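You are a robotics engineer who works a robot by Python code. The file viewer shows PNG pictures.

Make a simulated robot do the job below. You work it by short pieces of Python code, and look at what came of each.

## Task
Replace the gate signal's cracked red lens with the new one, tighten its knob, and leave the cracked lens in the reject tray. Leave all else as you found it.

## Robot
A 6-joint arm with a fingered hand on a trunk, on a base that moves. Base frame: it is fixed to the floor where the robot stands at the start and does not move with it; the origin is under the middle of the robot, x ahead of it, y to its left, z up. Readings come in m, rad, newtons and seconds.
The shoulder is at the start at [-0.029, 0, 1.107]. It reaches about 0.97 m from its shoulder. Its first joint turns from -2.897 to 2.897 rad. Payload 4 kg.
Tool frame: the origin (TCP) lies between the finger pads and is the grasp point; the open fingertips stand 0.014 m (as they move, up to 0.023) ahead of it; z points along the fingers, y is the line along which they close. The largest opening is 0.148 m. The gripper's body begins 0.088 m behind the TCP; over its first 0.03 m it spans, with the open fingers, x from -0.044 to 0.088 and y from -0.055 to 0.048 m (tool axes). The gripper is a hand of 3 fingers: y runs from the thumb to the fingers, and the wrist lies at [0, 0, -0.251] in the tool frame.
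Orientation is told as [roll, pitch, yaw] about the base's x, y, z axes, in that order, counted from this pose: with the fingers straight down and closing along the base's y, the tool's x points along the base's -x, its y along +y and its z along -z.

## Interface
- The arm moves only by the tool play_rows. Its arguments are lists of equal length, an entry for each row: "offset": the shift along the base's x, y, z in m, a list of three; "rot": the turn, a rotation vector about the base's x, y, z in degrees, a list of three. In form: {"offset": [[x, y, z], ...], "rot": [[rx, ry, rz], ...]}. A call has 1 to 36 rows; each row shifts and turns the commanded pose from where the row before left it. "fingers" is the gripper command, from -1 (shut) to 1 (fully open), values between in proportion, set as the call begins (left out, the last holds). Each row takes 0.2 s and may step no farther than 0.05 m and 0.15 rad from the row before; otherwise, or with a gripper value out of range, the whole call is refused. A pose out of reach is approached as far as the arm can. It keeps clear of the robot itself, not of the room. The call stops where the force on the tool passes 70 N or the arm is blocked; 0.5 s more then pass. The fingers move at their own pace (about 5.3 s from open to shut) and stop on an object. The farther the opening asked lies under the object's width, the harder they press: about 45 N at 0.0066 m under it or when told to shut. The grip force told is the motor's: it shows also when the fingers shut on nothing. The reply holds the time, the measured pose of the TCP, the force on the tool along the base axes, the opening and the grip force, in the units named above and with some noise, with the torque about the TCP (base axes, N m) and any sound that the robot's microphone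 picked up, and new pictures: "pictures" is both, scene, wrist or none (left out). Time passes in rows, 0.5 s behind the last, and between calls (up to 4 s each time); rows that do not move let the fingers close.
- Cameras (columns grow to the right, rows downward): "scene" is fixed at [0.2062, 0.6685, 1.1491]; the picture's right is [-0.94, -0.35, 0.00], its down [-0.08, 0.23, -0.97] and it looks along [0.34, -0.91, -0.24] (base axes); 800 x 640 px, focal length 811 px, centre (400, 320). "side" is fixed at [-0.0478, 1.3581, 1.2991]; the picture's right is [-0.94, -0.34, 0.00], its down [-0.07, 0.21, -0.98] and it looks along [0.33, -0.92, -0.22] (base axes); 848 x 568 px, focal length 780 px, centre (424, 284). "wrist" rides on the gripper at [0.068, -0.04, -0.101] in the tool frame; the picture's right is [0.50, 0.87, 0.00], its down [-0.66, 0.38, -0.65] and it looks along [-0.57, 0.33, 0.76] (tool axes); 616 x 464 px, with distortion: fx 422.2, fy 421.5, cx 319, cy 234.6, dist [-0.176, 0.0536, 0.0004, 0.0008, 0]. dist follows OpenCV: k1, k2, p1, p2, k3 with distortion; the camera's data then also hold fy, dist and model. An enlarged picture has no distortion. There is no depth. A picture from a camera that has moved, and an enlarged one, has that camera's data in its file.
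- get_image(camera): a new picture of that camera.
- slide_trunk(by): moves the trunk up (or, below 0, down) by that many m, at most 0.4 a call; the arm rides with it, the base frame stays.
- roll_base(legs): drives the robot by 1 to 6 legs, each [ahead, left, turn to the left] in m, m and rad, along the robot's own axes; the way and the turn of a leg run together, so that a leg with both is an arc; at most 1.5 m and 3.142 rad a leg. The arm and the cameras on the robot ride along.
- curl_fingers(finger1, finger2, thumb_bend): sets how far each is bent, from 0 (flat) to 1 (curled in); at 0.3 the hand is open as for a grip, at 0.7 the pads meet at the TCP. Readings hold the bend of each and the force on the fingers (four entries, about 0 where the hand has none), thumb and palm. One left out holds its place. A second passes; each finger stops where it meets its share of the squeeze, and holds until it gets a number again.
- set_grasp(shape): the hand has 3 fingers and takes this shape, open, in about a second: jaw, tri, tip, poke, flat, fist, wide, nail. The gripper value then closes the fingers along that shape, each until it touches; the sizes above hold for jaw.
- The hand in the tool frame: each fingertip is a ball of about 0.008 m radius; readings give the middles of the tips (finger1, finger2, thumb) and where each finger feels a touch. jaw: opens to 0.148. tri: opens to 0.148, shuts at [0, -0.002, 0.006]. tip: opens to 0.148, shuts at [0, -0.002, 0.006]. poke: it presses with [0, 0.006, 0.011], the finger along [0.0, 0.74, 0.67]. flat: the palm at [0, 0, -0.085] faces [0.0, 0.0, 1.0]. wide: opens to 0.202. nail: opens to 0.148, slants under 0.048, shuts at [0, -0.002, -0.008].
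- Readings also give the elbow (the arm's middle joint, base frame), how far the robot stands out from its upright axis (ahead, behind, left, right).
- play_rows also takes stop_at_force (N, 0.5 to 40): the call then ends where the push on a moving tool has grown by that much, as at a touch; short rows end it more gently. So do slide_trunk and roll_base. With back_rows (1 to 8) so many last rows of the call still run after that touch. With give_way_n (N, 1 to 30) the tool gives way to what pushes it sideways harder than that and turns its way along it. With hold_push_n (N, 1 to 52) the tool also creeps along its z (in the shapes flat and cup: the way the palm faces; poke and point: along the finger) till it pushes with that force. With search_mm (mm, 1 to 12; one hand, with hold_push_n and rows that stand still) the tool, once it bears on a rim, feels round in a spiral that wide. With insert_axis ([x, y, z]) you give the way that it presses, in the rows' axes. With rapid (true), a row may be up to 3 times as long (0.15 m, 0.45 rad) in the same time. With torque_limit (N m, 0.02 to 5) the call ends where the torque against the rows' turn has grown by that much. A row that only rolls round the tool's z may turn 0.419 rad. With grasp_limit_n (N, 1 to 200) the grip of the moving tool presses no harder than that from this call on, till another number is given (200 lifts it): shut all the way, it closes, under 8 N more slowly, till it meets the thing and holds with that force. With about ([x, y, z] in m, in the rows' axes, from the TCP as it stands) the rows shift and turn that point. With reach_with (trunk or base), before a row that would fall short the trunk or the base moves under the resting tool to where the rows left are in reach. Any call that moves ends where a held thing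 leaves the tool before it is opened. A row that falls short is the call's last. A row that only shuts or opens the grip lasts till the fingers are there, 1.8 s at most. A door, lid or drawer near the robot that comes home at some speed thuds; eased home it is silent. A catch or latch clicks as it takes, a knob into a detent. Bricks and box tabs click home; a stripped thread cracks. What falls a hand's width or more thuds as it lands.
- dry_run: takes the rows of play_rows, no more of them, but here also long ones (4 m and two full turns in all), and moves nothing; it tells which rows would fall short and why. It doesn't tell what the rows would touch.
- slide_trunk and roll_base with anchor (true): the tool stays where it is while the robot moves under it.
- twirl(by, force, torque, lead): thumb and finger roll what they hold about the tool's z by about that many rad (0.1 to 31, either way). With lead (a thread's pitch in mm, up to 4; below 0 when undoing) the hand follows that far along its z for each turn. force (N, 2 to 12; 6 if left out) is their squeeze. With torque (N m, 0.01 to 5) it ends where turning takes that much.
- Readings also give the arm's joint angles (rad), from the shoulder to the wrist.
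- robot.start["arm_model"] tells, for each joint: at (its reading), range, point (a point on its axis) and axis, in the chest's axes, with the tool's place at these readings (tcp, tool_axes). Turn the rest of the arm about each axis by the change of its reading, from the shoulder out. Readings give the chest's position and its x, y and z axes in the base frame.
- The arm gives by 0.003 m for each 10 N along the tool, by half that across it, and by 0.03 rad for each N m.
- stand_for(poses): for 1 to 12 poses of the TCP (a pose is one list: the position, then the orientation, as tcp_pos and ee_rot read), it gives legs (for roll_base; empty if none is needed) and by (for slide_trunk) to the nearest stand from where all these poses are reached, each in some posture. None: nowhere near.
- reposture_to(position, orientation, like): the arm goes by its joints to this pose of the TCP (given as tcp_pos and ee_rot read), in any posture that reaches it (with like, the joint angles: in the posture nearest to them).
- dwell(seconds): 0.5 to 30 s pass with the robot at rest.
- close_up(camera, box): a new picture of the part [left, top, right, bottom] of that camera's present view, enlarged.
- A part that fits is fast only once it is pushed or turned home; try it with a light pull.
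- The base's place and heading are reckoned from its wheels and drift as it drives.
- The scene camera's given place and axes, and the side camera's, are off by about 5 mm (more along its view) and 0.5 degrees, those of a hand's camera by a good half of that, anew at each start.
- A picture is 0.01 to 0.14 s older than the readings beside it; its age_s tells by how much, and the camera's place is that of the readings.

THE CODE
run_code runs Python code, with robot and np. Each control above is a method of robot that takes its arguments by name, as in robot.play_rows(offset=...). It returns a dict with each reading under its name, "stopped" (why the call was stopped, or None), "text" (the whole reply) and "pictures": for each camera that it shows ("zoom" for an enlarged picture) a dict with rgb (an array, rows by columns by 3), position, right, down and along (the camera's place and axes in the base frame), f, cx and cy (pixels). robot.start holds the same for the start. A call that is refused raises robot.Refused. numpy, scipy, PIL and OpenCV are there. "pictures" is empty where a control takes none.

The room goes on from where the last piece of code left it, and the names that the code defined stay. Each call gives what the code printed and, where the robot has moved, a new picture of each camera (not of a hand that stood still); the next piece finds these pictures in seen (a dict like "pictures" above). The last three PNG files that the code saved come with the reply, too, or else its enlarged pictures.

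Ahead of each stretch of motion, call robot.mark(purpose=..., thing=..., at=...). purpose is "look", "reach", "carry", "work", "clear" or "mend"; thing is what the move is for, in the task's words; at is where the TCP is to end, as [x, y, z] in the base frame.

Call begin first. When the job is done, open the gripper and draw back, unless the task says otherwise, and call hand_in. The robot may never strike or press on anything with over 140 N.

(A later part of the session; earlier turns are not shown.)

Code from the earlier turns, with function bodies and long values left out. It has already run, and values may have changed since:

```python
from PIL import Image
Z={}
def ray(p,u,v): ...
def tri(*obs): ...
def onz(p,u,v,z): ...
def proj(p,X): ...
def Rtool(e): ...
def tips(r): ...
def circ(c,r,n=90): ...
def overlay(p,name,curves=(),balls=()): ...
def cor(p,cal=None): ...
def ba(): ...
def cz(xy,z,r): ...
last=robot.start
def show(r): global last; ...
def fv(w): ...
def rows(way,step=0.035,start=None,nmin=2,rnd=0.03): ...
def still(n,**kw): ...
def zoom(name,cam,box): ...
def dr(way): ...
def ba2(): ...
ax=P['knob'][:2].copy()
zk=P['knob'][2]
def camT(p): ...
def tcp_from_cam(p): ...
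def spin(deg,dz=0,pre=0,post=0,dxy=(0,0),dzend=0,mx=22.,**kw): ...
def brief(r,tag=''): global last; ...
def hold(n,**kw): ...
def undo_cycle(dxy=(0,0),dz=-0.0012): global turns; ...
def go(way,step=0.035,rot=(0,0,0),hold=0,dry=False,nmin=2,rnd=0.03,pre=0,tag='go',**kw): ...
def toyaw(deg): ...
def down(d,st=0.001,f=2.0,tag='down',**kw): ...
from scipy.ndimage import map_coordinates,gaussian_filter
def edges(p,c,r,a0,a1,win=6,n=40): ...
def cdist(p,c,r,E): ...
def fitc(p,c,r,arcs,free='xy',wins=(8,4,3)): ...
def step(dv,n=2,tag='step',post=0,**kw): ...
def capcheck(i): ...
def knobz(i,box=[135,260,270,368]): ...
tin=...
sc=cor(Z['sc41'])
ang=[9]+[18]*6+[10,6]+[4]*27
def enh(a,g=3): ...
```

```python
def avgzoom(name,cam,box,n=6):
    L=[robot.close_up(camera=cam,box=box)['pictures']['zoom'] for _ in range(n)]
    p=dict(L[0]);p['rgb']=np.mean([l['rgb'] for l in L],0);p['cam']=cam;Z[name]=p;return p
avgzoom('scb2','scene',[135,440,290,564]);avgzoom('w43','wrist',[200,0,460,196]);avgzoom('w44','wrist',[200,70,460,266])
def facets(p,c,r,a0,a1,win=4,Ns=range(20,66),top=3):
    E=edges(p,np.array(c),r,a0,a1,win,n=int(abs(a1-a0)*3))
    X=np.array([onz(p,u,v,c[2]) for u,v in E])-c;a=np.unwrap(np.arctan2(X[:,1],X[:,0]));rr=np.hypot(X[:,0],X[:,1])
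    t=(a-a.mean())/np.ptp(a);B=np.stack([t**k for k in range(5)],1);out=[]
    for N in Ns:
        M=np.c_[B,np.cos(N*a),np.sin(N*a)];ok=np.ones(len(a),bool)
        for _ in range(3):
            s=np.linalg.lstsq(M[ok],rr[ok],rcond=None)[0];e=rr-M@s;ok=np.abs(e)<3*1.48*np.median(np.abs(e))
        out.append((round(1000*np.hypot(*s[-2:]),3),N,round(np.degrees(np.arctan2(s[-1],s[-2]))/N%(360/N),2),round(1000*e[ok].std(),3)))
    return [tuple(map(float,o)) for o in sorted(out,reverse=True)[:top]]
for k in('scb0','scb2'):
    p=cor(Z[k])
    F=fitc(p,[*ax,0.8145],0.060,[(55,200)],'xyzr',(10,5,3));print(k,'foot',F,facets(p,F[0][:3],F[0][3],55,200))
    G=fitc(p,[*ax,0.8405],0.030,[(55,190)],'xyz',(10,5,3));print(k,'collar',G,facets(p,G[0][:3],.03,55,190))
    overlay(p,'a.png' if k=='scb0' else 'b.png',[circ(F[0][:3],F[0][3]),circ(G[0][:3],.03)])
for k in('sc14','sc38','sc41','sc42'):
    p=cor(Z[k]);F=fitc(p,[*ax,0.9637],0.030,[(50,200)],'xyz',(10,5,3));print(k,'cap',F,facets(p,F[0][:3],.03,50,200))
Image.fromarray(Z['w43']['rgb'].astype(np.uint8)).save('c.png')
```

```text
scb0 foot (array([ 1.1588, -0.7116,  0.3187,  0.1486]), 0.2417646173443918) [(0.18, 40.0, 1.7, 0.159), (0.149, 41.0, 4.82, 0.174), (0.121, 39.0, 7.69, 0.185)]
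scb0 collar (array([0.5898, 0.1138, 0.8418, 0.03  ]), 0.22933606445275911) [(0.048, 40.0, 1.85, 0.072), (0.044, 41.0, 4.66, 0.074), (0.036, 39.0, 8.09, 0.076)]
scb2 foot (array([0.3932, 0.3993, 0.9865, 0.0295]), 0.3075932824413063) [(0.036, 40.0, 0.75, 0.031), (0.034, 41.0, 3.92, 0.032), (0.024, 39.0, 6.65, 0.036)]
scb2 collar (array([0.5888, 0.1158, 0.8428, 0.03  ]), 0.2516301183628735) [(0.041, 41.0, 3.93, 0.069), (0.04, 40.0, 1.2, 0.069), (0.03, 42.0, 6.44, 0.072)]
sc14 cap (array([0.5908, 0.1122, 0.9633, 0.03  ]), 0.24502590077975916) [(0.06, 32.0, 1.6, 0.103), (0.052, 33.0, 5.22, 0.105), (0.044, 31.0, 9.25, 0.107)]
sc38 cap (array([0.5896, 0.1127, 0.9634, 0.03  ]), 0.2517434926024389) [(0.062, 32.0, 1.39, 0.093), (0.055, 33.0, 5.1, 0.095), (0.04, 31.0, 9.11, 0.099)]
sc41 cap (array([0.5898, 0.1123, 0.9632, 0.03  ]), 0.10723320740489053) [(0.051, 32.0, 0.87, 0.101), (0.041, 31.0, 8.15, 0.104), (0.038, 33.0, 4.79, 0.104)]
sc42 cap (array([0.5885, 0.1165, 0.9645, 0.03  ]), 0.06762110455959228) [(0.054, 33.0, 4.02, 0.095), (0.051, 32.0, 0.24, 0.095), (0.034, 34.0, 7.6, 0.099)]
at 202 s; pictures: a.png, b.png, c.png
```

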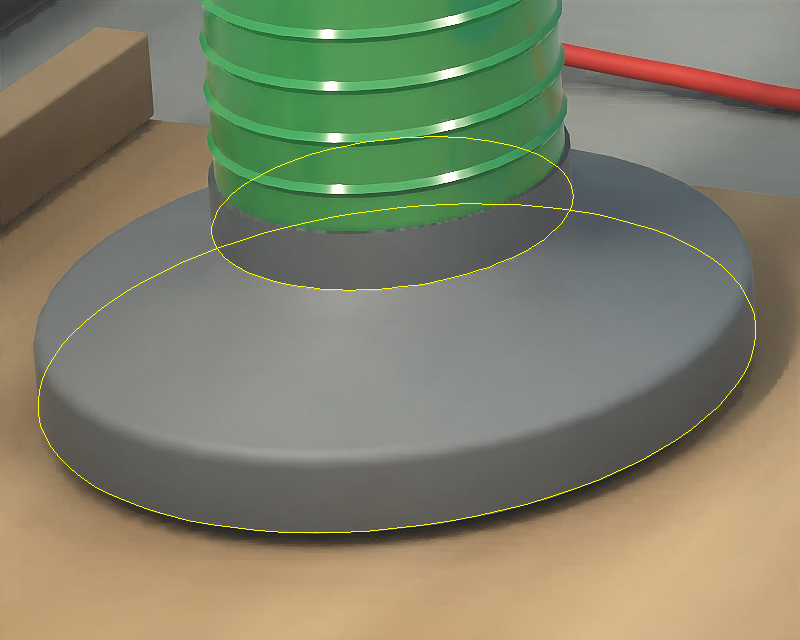

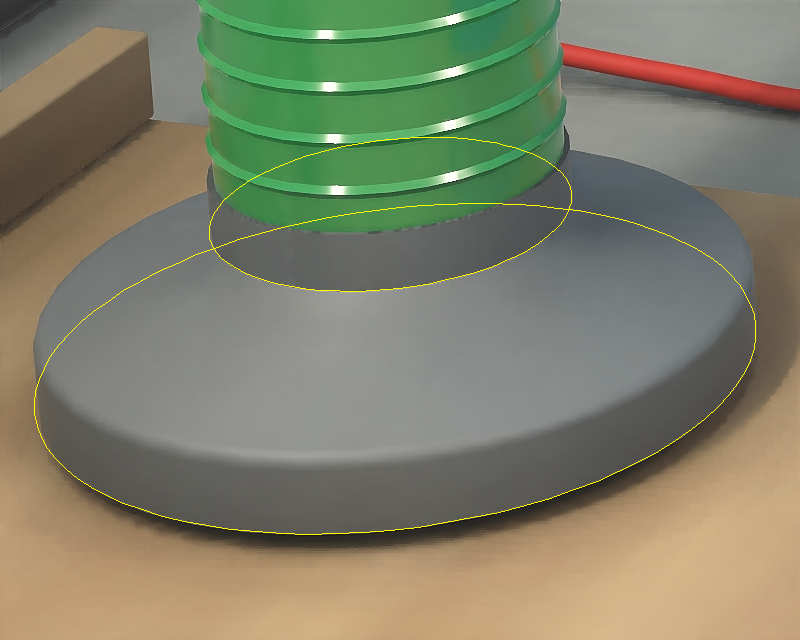

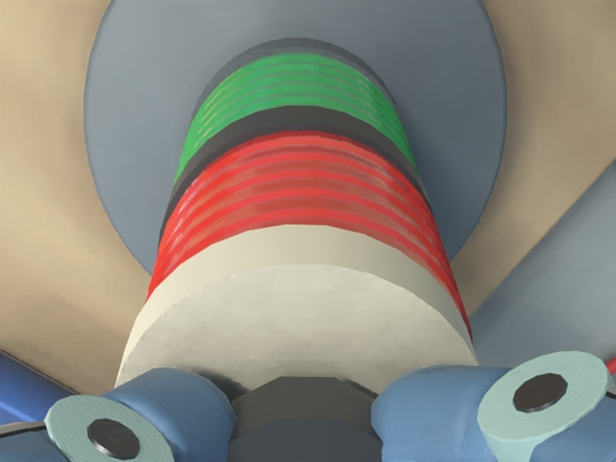

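```python
def lat(p):
    v=np.array(p['position'][:2])-ax;v/=np.linalg.norm(v);return np.array([-v[1],v[0]])
def ecc(k,rodpx,arcs):
    p=cor(Z[k]);l=lat(p);cd=np.degrees(np.arctan2(-l[0],l[1]))
    R=fitc(p,onz(p,*rodpx,0.9927),0.0031,[(cd+90,cd+270)] if k in('w40','w41') else [(0,360)],'xy',(4,3))
    F=fitc(p,[*R[0][:2],0.9777],0.030,[(cd+a,cd+b) for a,b in arcs],'xy',(10,5,3))
    e=F[0][:2]-R[0][:2];print(k,'cam dir',round(cd),'lat dir',round(cd+90),'ecc mm',e*1000,'lat',round(e@l*1000,2),'ang',np.degrees(np.arctan2(e[1],e[0])).round(),R[1],F[1])
    return p,[circ(R[0][:3],.0031),circ(F[0][:3],.03)]
ecc('w16',(308,284),[(0,360)])
ecc('w35',(310,286),[(0,360)])
p,c=ecc('w41',(323,208),[(50,68),(-68,-50),(120,145),(-145,-120)]);overlay(p,'a.png',c)
p,c=ecc('w42',(319,208),[(50,68),(-68,-50),(120,145),(-145,-120)])
q=proj(cor(Z['w44']),c[0].mean(0))[0]
p,c=ecc('w44',tuple(q),[(-65,0),(0,65),(120,145),(-145,-120)]);overlay(p,'b.png',c)
for k in('sc2','sc41','sc42'):
    p=cor(Z[k]);l=lat(p)
    F=fitc(p,[*ax,0.9637],0.030,[(40,210)],'xyz',(10,5,3))
    N=fitc(p,[*F[0][:2],0.978],0.008,[(40,110)] if k=='sc41' else [(150,212)],'xz',(8,4,3))
    print(k,(F[0][:2]-ax)@l*1000,(N[0][:2]-ax)@l*1000,N[0][2],F[0][2])
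```

```text
w16 cam dir -118 lat dir -28 ecc mm [-0.0681 -0.1213] lat -0.0 ang -119.0 0.20420386745438518 0.5406524780131405
w35 cam dir -118 lat dir -28 ecc mm [-1.4255 -0.4595] lat -1.04 ang -162.0 0.20867589273718584 1.6796088772521536
w41 cam dir -27 lat dir 63 ecc mm [-1.0394  0.0967] lat -0.39 ang 175.0 0.1743877835071873 0.5609089227974697
w42 cam dir 43 lat dir 133 ecc mm [-0.8398  0.3514] lat 0.83 ang 157.0 0.5428262455991096 0.6647678082485995
w44 cam dir 43 lat dir 133 ecc mm [-0.9156  0.0008] lat 0.63 ang 180.0 0.49658949095346816 0.8236613917332216
sc2 0.007897285157809282 0.0009000947571724959 0.9771862563792322 0.9631381515300652
sc41 0.7466226335764848 -6.502736868069739 0.9718613983504565 0.9631117221491619
sc42 -0.5072944278885839 -0.974520772452399 0.9784758496864324 0.9645135585007627
at 202 s; pictures: a.png, b.png
```

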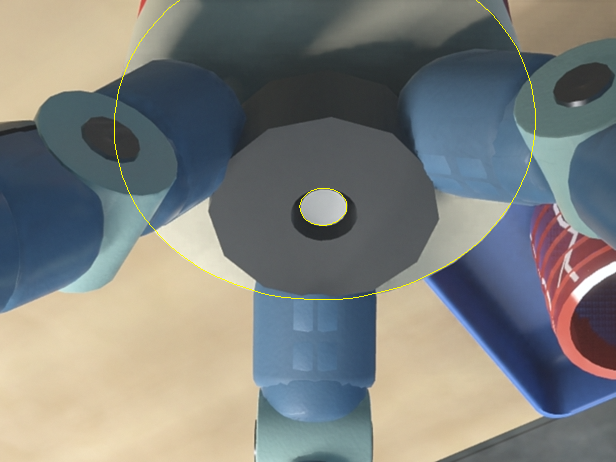

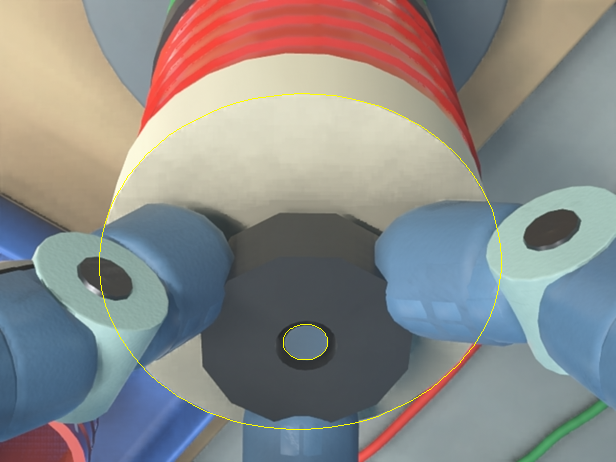

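```python
avgzoom('sc45','scene',[135,340,280,456]);avgzoom('sc46','scene',[135,260,270,368])
def sil(p,z0,z1,r,c0,win=9):
    # lateral centre from both silhouette edges
    l=lat(p);im=gaussian_filter(p['rgb'].astype(float),(0.7,0.7,0));res=[]
    for sg in(-1,1):
        s=np.arange(-0.0015,0.00151,0.00002);prof=0
        for z in np.linspace(z0,z1,15):
            X=np.c_[c0+np.outer(sg*r+s,l),np.full(len(s),z)];q=proj(p,X)
            prof=prof+np.stack([map_coordinates(im[...,k],[q[:,1],q[:,0]],order=3) for k in range(3)],1)
        g=np.linalg.norm(prof[8:]-prof[:-8],axis=1);res.append(sg*r+s[4+np.argmax(g)]+(c0-ax)@l)
    return np.round([500*(res[0]+res[1]),500*(res[1]-res[0])],2)
l=lat(cor(Z['sc45']))
for k in('sc2','sc21','sc31','sc35','sc41','scb0','scb2','sc45','sc46'):
    p=cor(Z[k]);print(k)
    for nm,z0,z1,r in[('foot',0.817,0.822,.06),('collar',0.844,0.850,.03),('green lo',0.862,0.866,.029),('green hi',0.887,0.891,.029),('spacer',0.903,0.911,.03),('red lo',0.9235,0.9275,.029),('red hi',0.957,0.961,.029),('cap',0.966,0.975,.03)]:
        v=proj(p,[*ax,z0])[0,1];v1=proj(p,[*ax,z1])[0,1]
        if 30<v1 and v<620:
            t=(-0.0009*(z0-0.812)/0.17 if k in('scb2','sc45','sc46') else 0)
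            print('   ',nm,round((z0+z1)/2,3),sil(p,z0,z1,r,ax+l*t))
Image.fromarray(Z['sc45']['rgb'].astype(np.uint8)).save('a.png')
Image.fromarray(enh(Z['scb2']['rgb'],10)).save('b.png')
```

```text
sc2
    red lo 0.925 [-0.04 29.1 ]
    red hi 0.959 [-0.01 29.25]
    cap 0.97 [-0.06 30.  ]
sc21
    spacer 0.907 [-0.14 29.98]
    red lo 0.925 [-0.04 29.02]
    red hi 0.959 [ 0.11 29.29]
    cap 0.97 [-0.44 30.86]
sc31
    green hi 0.889 [-0.01 29.01]
    spacer 0.907 [-0.04 29.98]
    red lo 0.925 [ 0.33 28.93]
    red hi 0.959 [-0.02 28.56]
    cap 0.97 [-1.34 29.92]
sc35
    red lo 0.925 [ 0.35 28.93]
    red hi 0.959 [-0.73 28.31]
    cap 0.97 [-0.03 30.63]
sc41
    red hi 0.959 [ 0.45 28.97]
    cap 0.97 [ 0.69 30.03]
scb0
    foot 0.819 [-0.09 60.19]
    collar 0.847 [-0.23 29.85]
    green lo 0.864 [ 0.03 29.01]
scb2
    foot 0.819 [-0.03 60.24]
    collar 0.847 [-0.32 29.97]
    green lo 0.864 [-0.48 29.36]
sc45
    green hi 0.889 [-0.35 29.05]
    spacer 0.907 [-0.48 30.04]
    red lo 0.925 [-0.31 28.96]
    red hi 0.959 [-0.44 29.03]
sc46
    red hi 0.959 [-0.45 29.02]
    cap 0.97 [-0.32 30.04]
at 202 s; pictures: a.png, b.png
```

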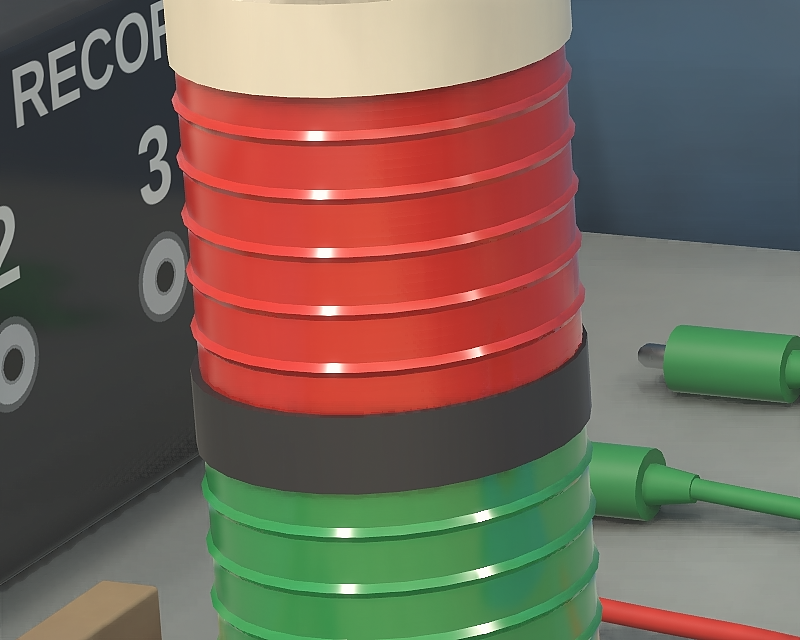

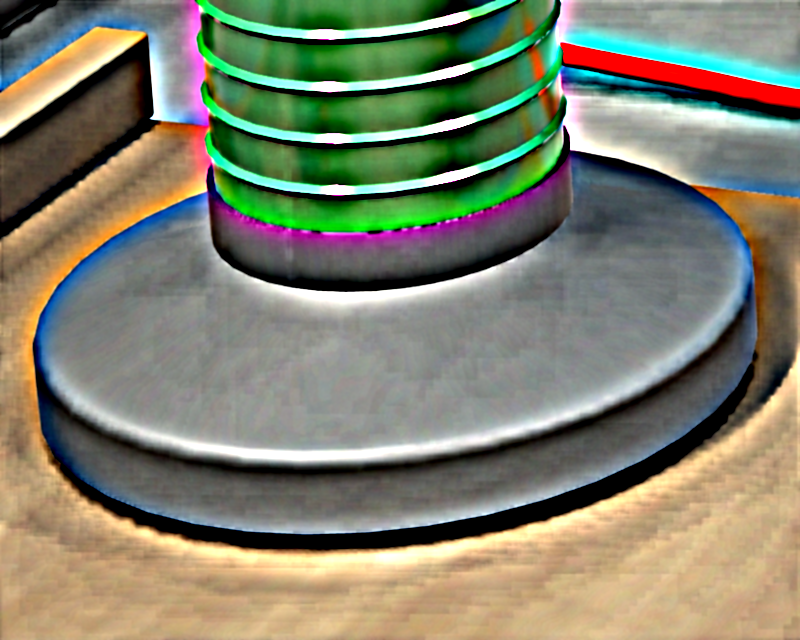

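```python
robot.mark(purpose='work',thing='knob',at=[ax[0],ax[1],0.995])
r=step([-0.0014,0.0,-0.0028],n=3,post=2,tag='press')
def phase(i):
    zoom(f'scb{i}','scene',[135,440,290,564]);knobz(i)
    p=cor(Z[f'scb{i}']);F=fitc(p,[*ax,0.8135],0.060,[(55,200)],'xyz',(10,5,3));print('foot',F,facets(p,F[0][:3],.06,55,200,Ns=[40]))
    p=cor(Z[f'sc{i}']);F=fitc(p,[*ax,0.9637],0.030,[(50,200)],'xyz',(10,5,3));print('cap',F,facets(p,F[0][:3],.03,50,200,Ns=[32]),sil(p,0.966,0.975,.03,ax))
if np.hypot(*r['mean force'][:2])<4 and r['mean force'][2]>3:
    n=8
    r=brief(robot.play_rows(offset=[[0,0,0]]*n,rot=[[0,0,-2.5]]*n,torque_limit=0.25),'tighten')
phase(47)
```

```text
press t 202.9 [0.587, 0.1152, 0.9944] [-0.003, 0.002, -2.967] F [-3.9, -0.4, 1.2] mean [-3.29, -0.64, 0.79] T [0.0, -0.01, 0.13] w 0.0256 g 22.4 [23.6, 20.5, 0.0, 0.0, 18.6, 0.0] j7 1.599 {}
foot (array([0.5892, 0.1146, 0.8146, 0.06  ]), 0.23560729836405925) [(0.079, 40.0, 0.2, 0.062)]
cap (array([0.589 , 0.1134, 0.963 , 0.03  ]), 0.21282479046723818) [(0.045, 32.0, 10.12, 0.094)] [ 0.76 30.08]
at 203 s; pictures: scene, wrist, side, 235_zoom.png, 236_zoom.png, 237_zoom.png
```

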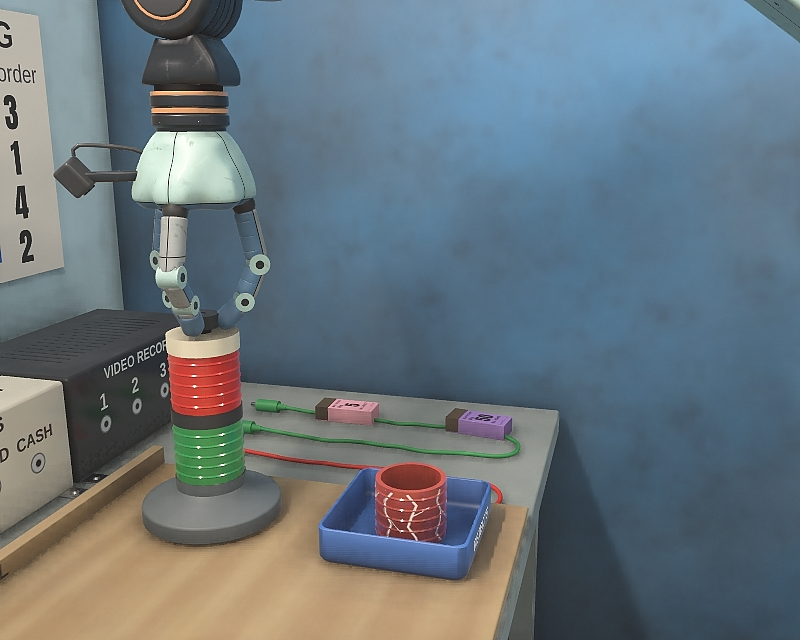

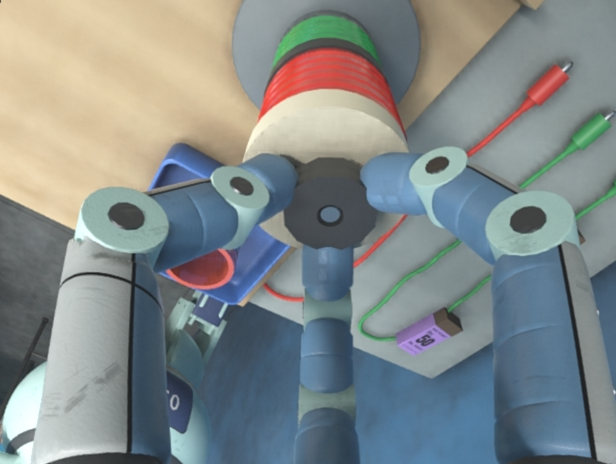

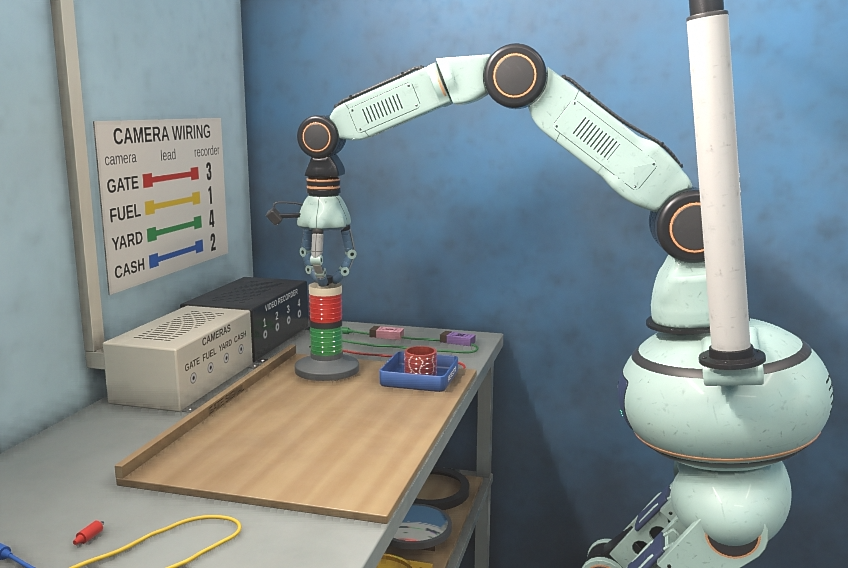

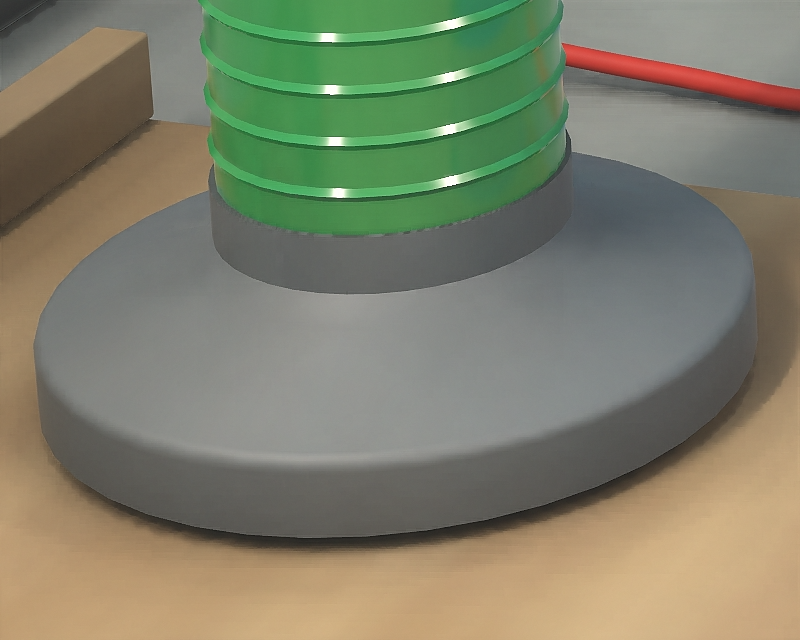

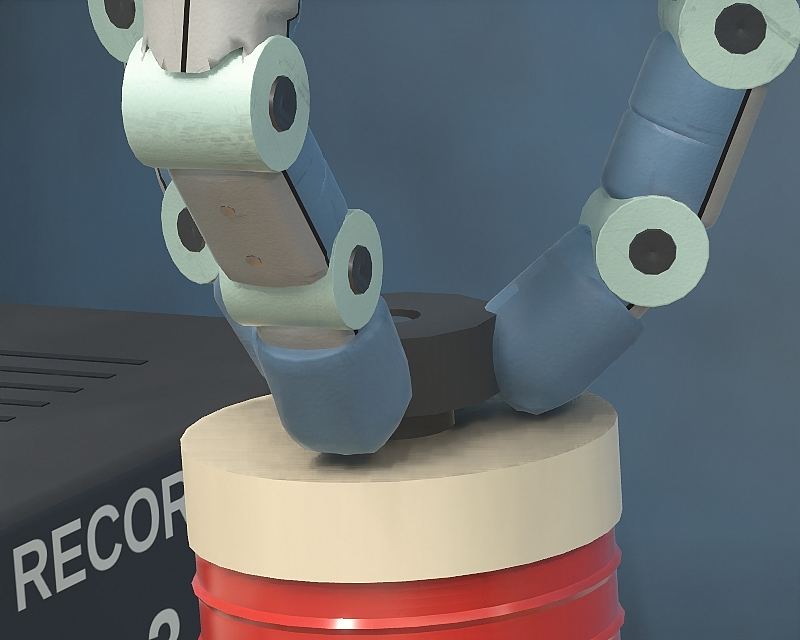

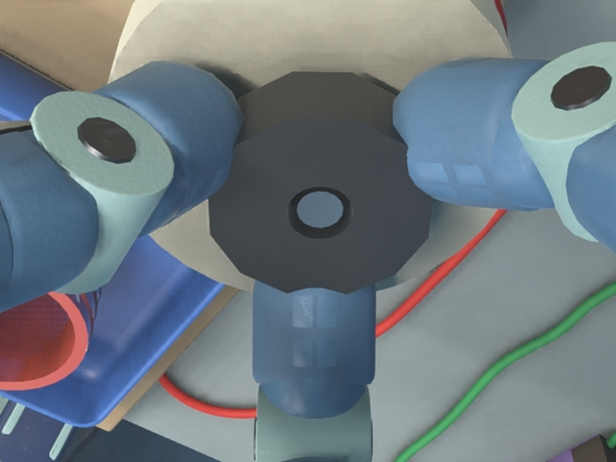

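```python
r=step([-0.0007,-0.0001,0],n=2,post=4,tag='press',hold_push_n=10)
phase(48)
p=cor(Z['scb48']);print(sil(p,0.817,0.822,.06,ax),sil(p,0.844,0.850,.03,ax))
```

```text
press t 204.3 [0.5882, 0.1143, 0.9928] [-0.001, 0.007, -2.969] F [-2.7, 0.1, 9.4] mean [-2.97, -0.17, 9.27] T [0.03, 0.01, 0.12] w 0.0262 g 22.1 [25.0, 21.4, 0.0, 0.0, 19.6, 0.0] j7 1.6 {}
foot (array([0.5894, 0.1143, 0.8144, 0.06  ]), 0.21643042852697758) [(0.074, 40.0, 0.19, 0.061)]
cap (array([0.5889, 0.1136, 0.9631, 0.03  ]), 0.04717060496638645) [(0.043, 32.0, 10.05, 0.095)] [ 0.76 30.08]
[ 0.01 60.25] [-0.04 30.  ]
at 204 s; pictures: scene, wrist, side, 240_zoom.png, 241_zoom.png, 242_zoom.png
```

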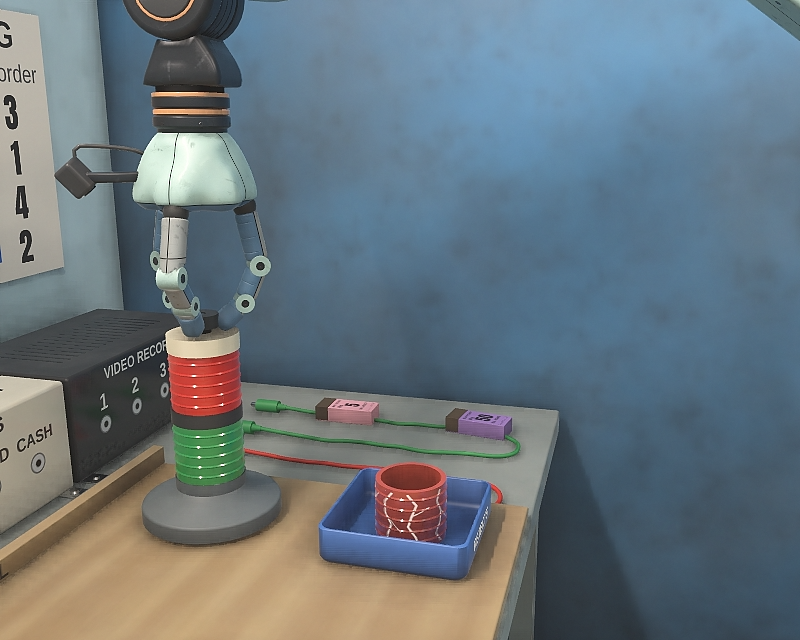

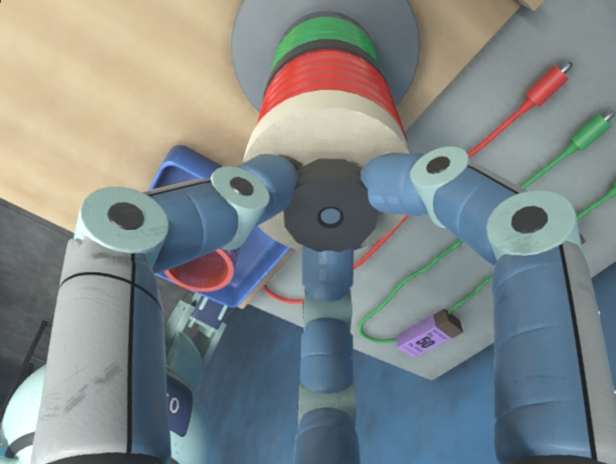

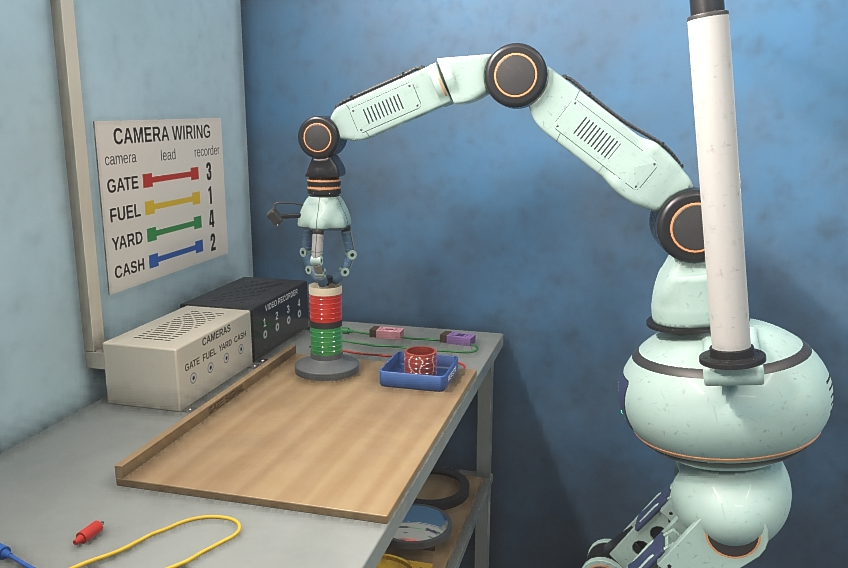

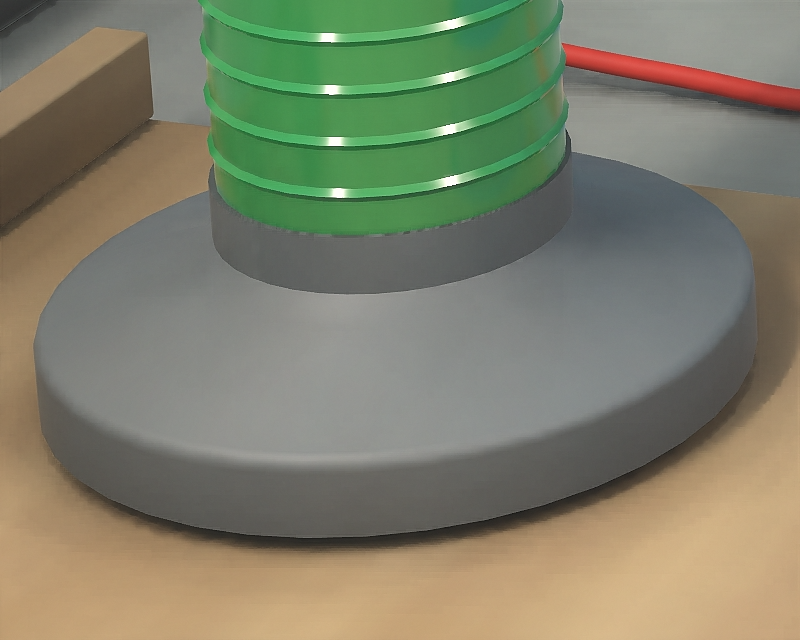

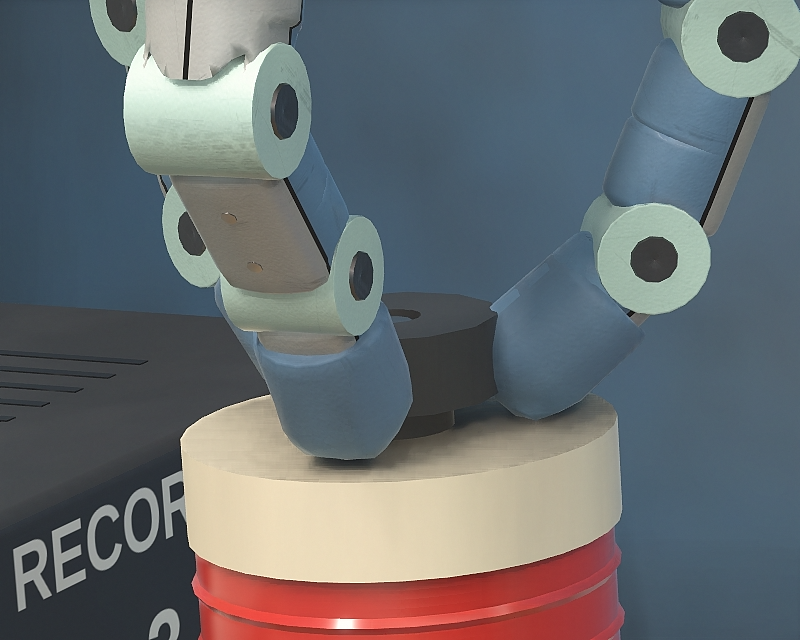

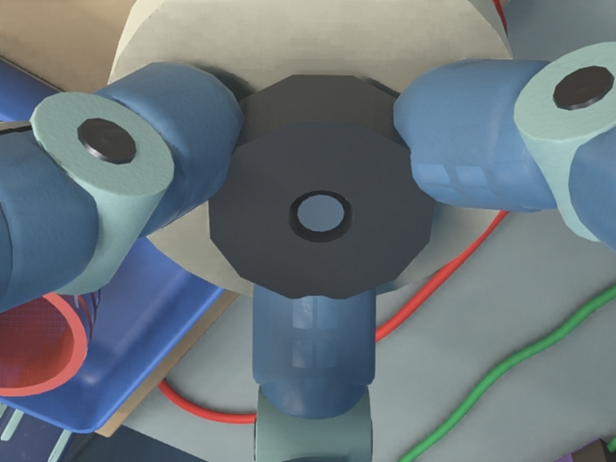

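```python
n=10
r=brief(robot.play_rows(offset=[[-0.00006,0,0]]*n,rot=[[0,0,-2]]*n,torque_limit=0.22,hold_push_n=10),'tighten');print(r.get('touch'))
phase(49)
p=cor(Z['scb49']);print(sil(p,0.817,0.822,.06,ax),sil(p,0.844,0.850,.03,ax))
p=cor(Z['scb0']);print(fitc(p,[*ax,0.8135],0.060,[(55,200)],'xyz',(10,5,3)))
```

```text
tighten t 206.8 [0.5863, 0.1155, 0.9924] [-0.001, 0.007, 2.965] F [-0.6, 2.4, 11.0] mean None T [0.01, -0.01, 0.15] w 0.0269 g 21.7 [25.3, 20.2, 0.1, 0.1, 20.4, 0.0] j7 1.955 {}
[[0.0139, 0.0086, 0.0038], [-0.0095, 0.0083, 0.006], [0.0012, -0.0148, 0.0052]]
foot (array([0.5893, 0.1144, 0.8145, 0.06  ]), 0.22767171791538396) [(0.074, 40.0, 0.13, 0.061)]
cap (array([0.5887, 0.1139, 0.9632, 0.03  ]), 0.24257976824124772) [(0.049, 32.0, 10.33, 0.093)] [ 0.76 30.08]
[ 0.01 60.25] [-0.04 30.  ]
(array([0.5899, 0.1137, 0.8148, 0.06  ]), 0.21466070654968097)
at 207 s; pictures: scene, wrist, side, 245_zoom.png, 246_zoom.png, 247_zoom.png
```

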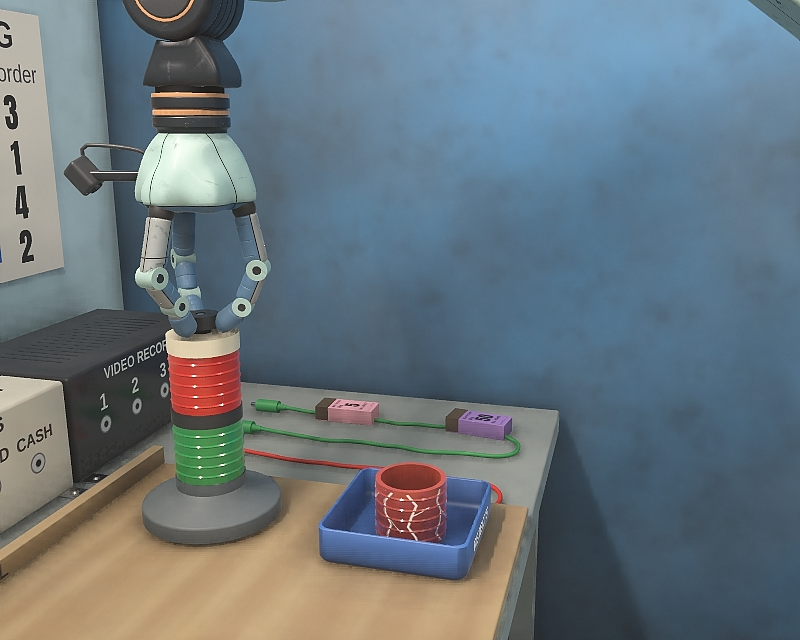

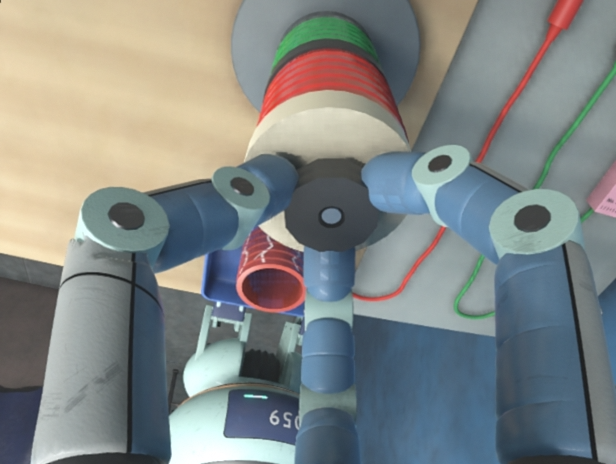

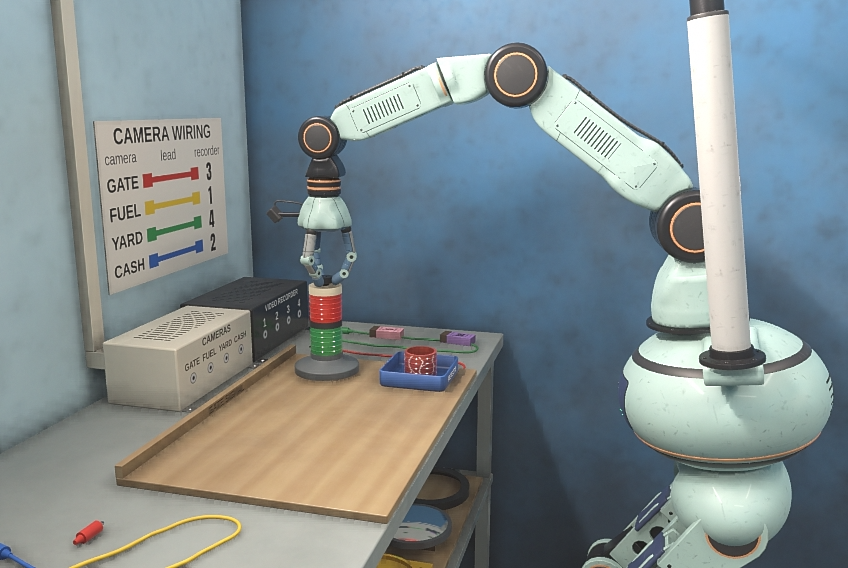

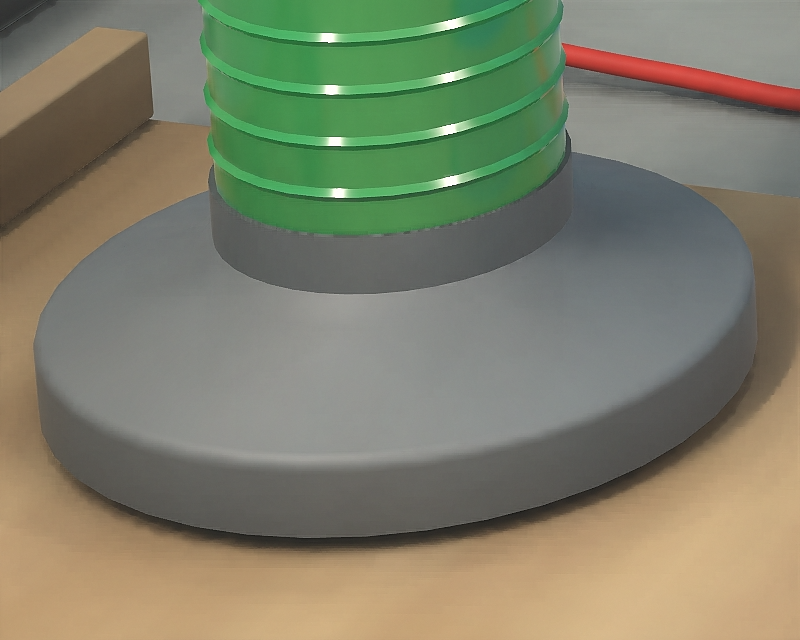

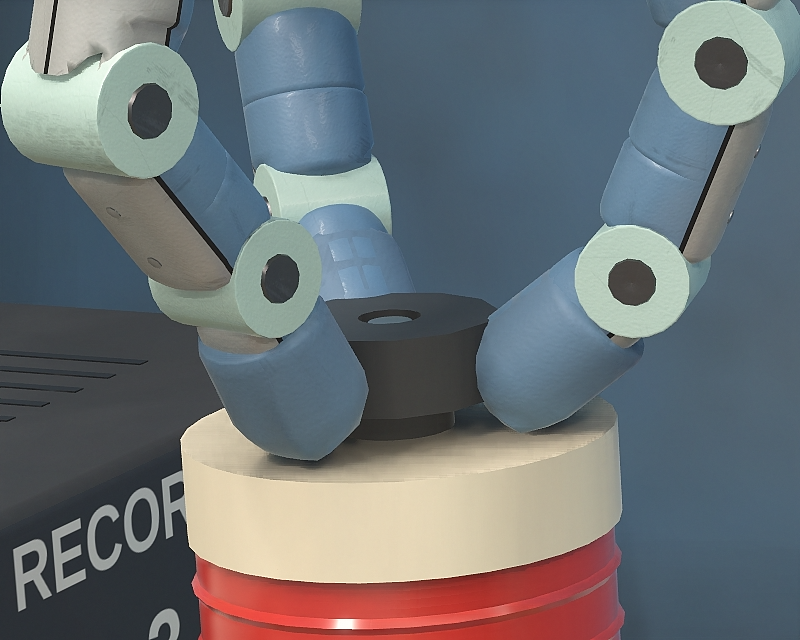

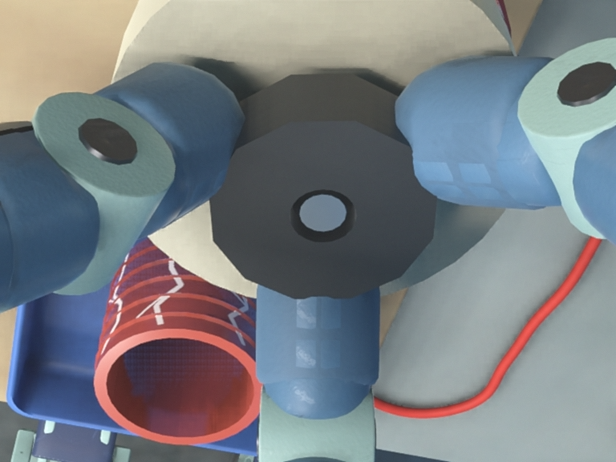

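```python
def depth(k,u0,v0):
    p=cor(Z[k]);F=fitc(p,[*ax,0.9637],0.030,[(50,200)],'xyz',(10,5,3))
    g=gaussian_filter(Z[k]['rgb'].astype(float),(0.5,0,0))[v0-12:v0+13,u0-6:u0+7].mean(1)
    print(k);print(np.round(g[:,2]-0,0).astype(int))
    g2=Z[k]['rgb'].astype(float)[v0+255:v0+277,u0-10:u0+40,1].mean(1);t=(g2-g2[-3:].mean())/(g2[:3].mean()-g2[-3:].mean());print('cap low edge rel',255+t.sum())
    return Z[k]['rgb'][v0-25:v0+25,u0-50:u0+50]
avgzoom('sc50','scene',[135,260,270,368],4)
a=[depth('sc2',388,135),depth('sc50',389,317)]
Image.fromarray(np.clip(np.vstack(a)*2.2,0,255).astype(np.uint8)).resize((900,900),Image.BICUBIC).save('a.png')
```

```text
sc2
[ 91  91  91  91  92  80  60  61  61  62  62  61  63  85  96  99 101 102
 101  95  93  92  91  91  91]
cap low edge rel 262.9812121525801
sc50
[ 81  81  81  82  72  52  51  51  51  50  50  87 116 115 115 116 118 120
  95  76  75  76  76  76  76]
cap low edge rel 264.30626997842614
at 207 s; pictures: a.png
```

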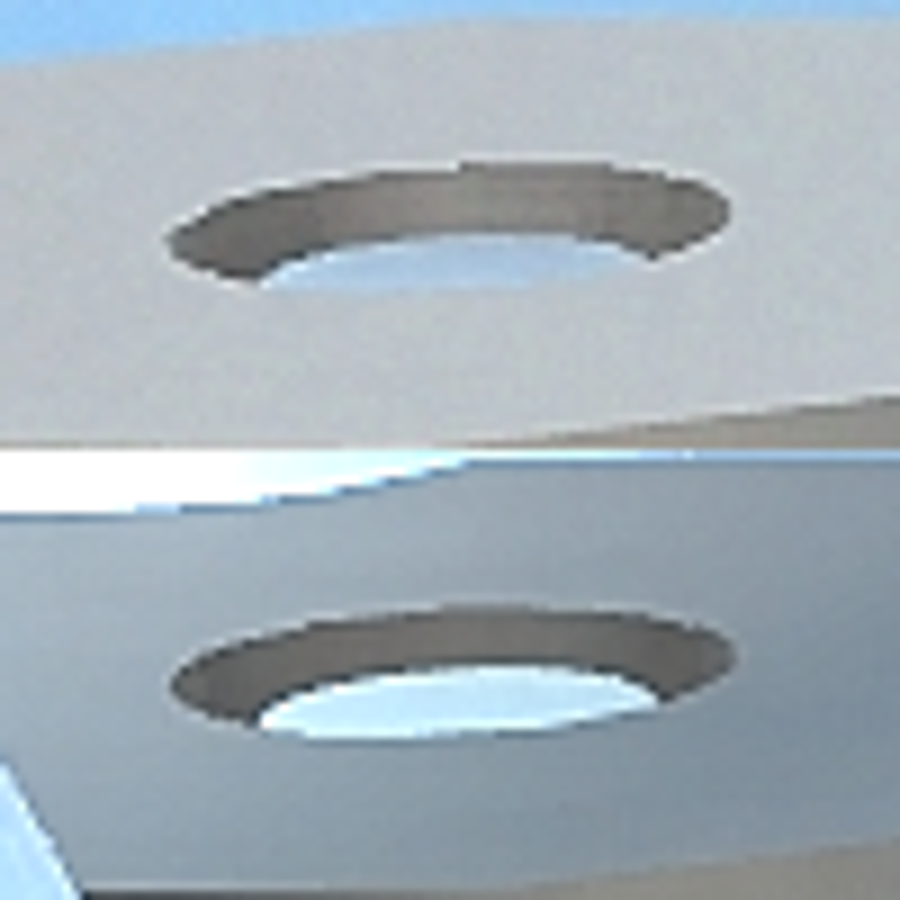

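```python
n=12
r=brief(robot.play_rows(offset=[[0,0.00004,0]]*n,rot=[[0,0,-3]]*n,torque_limit=0.13,hold_push_n=10),'tighten');print(r.get('touch'))
phase(51)
print([robot.get_image(camera='side').get('ft_torque') for _ in range(3)])
```

```text
tighten t 210.1 [0.5881, 0.1158, 0.9917] [-0.004, 0.006, 2.334] F [3.6, 1.0, 9.4] mean None T [0.04, 0.07, 0.24] w 0.0272 g 21.9 [23.0, 24.6, 0.1, 0.0, 17.4, 0.0] j7 2.583 {}
[[0.0131, 0.0068, 0.0034], [-0.0114, 0.0079, 0.0061], [-0.0004, -0.0151, 0.0049]]
foot (array([0.5892, 0.1145, 0.8146, 0.06  ]), 0.2511680113924568) [(0.076, 40.0, 0.02, 0.061)]
cap (array([0.5886, 0.114 , 0.9631, 0.03  ]), 0.1277319691992315) [(0.061, 32.0, 9.14, 0.097)] [ 0.81 30.07]
[None, None, None]
at 210 s; pictures: scene, wrist, side, 254_zoom.png, 255_zoom.png, 256_zoom.png
```

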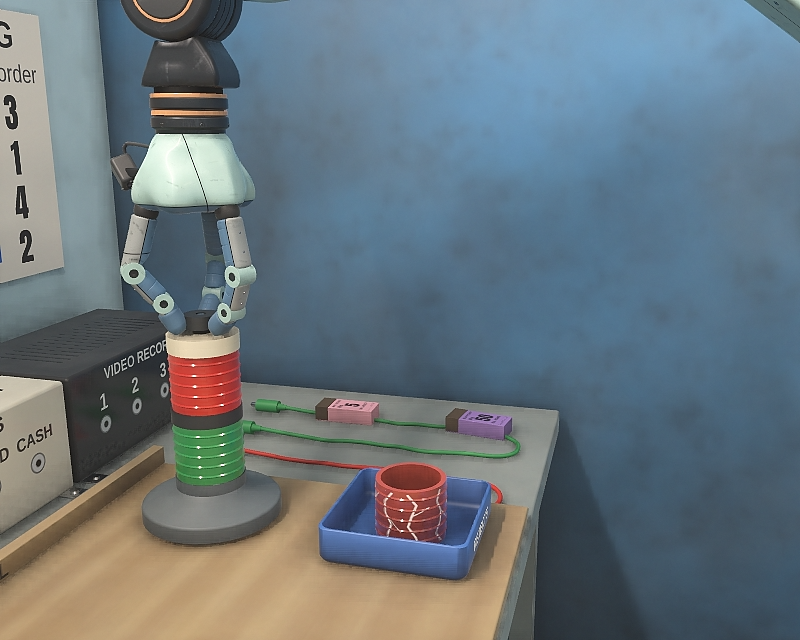

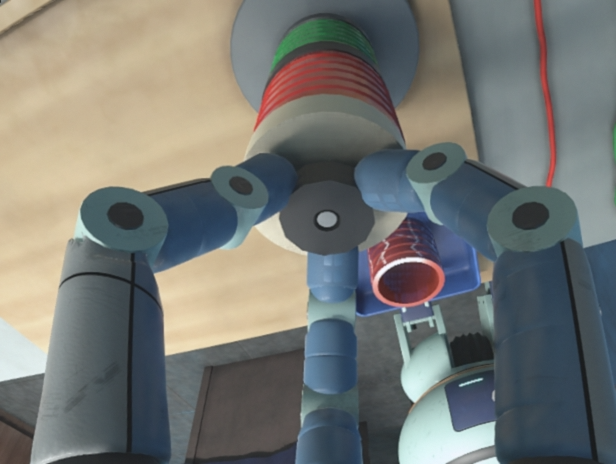

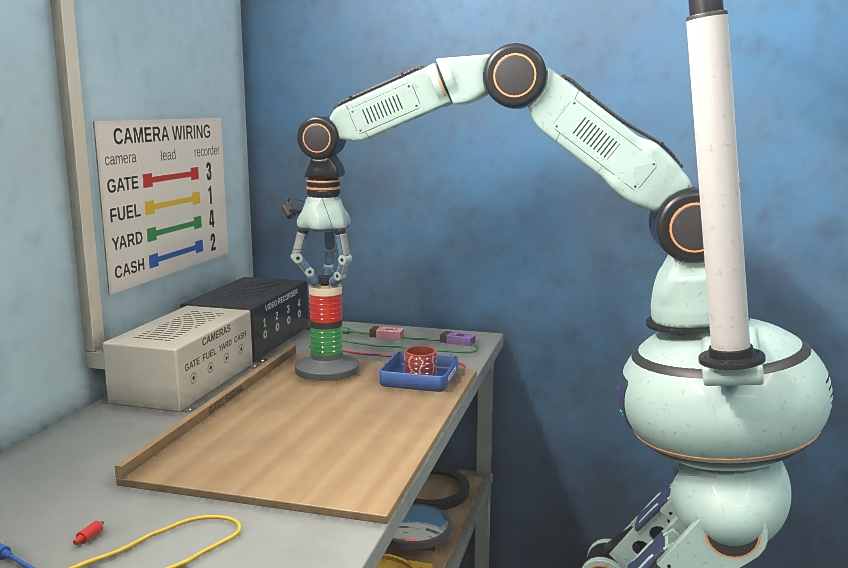

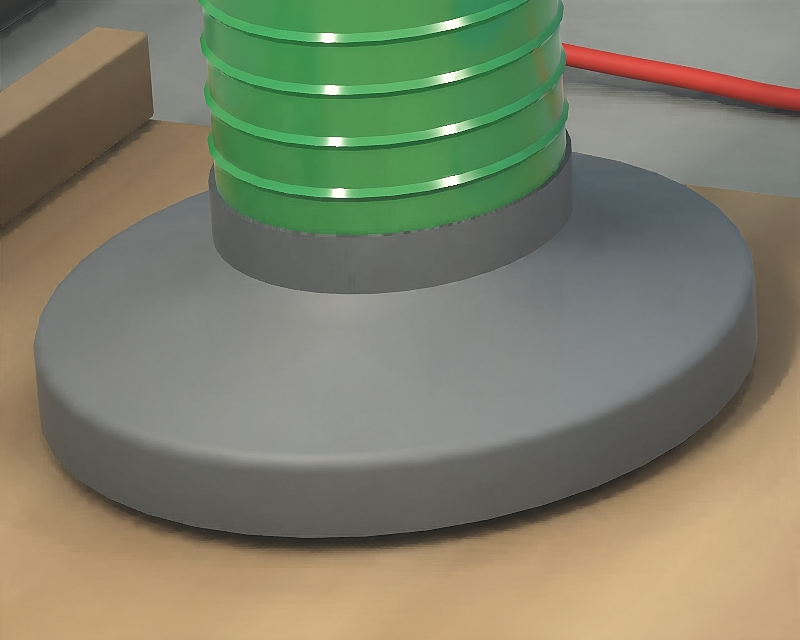

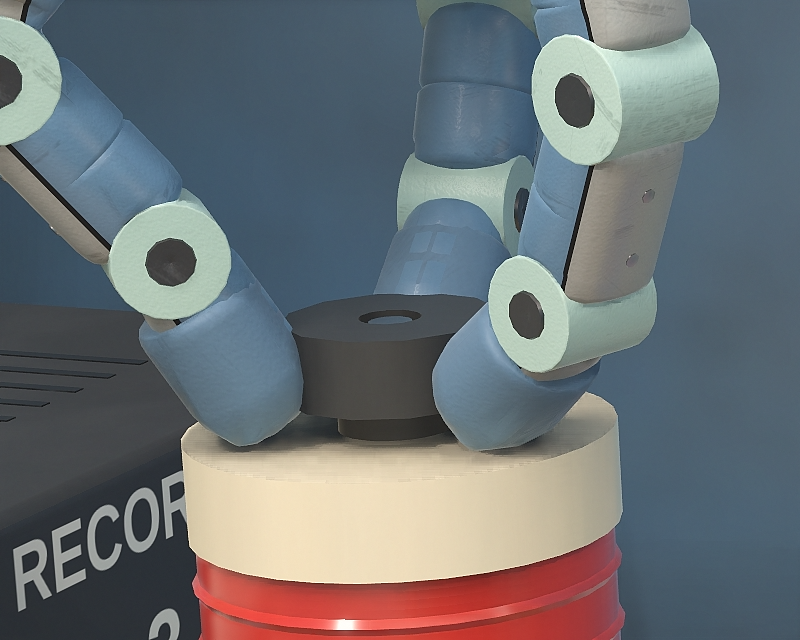

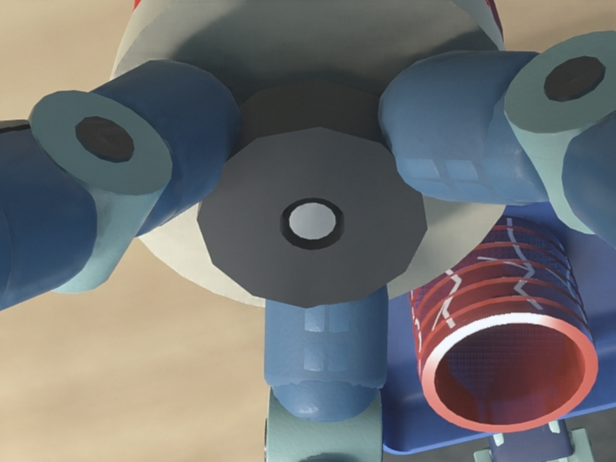

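```python
end=[0.47,0.07,1.11]
robot.mark(purpose='clear',thing='knob',at=end)
r=brief(robot.play_rows(offset=[[0.0004,0,0.0035],[0,0,0.001],[0,0,0.001]],rot=[[0,0,0]]*3,fingers=fv(0.06)),'open')
if max(r['finger forces'])<1:
    p=r['tcp_pos']
    go([[p[0],p[1],1.07],end],fingers=1,step=0.03,rnd=0.04)
zoom('sc52','scene',[110,295,340,555]);zoom('sc53','scene',[135,290,270,398]);zoom('sd53','side',[230,250,510,438])
p=cor(Z['sc52']);print(fitc(p,[*ax,0.8145],0.060,[(55,200)],'xy',(8,4,3)),fitc(cor(Z['sc1']),[*ax,0.8145],0.060,[(55,200)],'xy',(8,4,3)))
```

```text
open t 211.2 [0.5869, 0.1154, 0.992] [-0.002, 0.006, 2.334] F [-0.4, 0.3, -0.7] mean None T [-0.02, 0.01, 0.02] w 0.0651 g 0.0 [0.1, 0.0, 0.0, 0.1, 0.0, 0.0] j7 2.583 {}
go t 213.5 [0.471, 0.0711, 1.1092] [0.0, 0.005, 2.336] F [0.2, -0.3, -0.2] mean None T [-0.05, 0.02, -0.03] w 0.1471 g 0.0 [0.0, 0.1, 0.0, 0.0, 0.0, 0.0] j7 2.541 {}
(array([0.5895, 0.1143, 0.8145, 0.06  ]), 0.12075688013797753) (array([0.5869, 0.1161, 0.8145, 0.06  ]), 0.6408186932800619)
at 214 s; pictures: scene, wrist, side, 263_zoom.png, 264_zoom.png, 265_zoom.png
```

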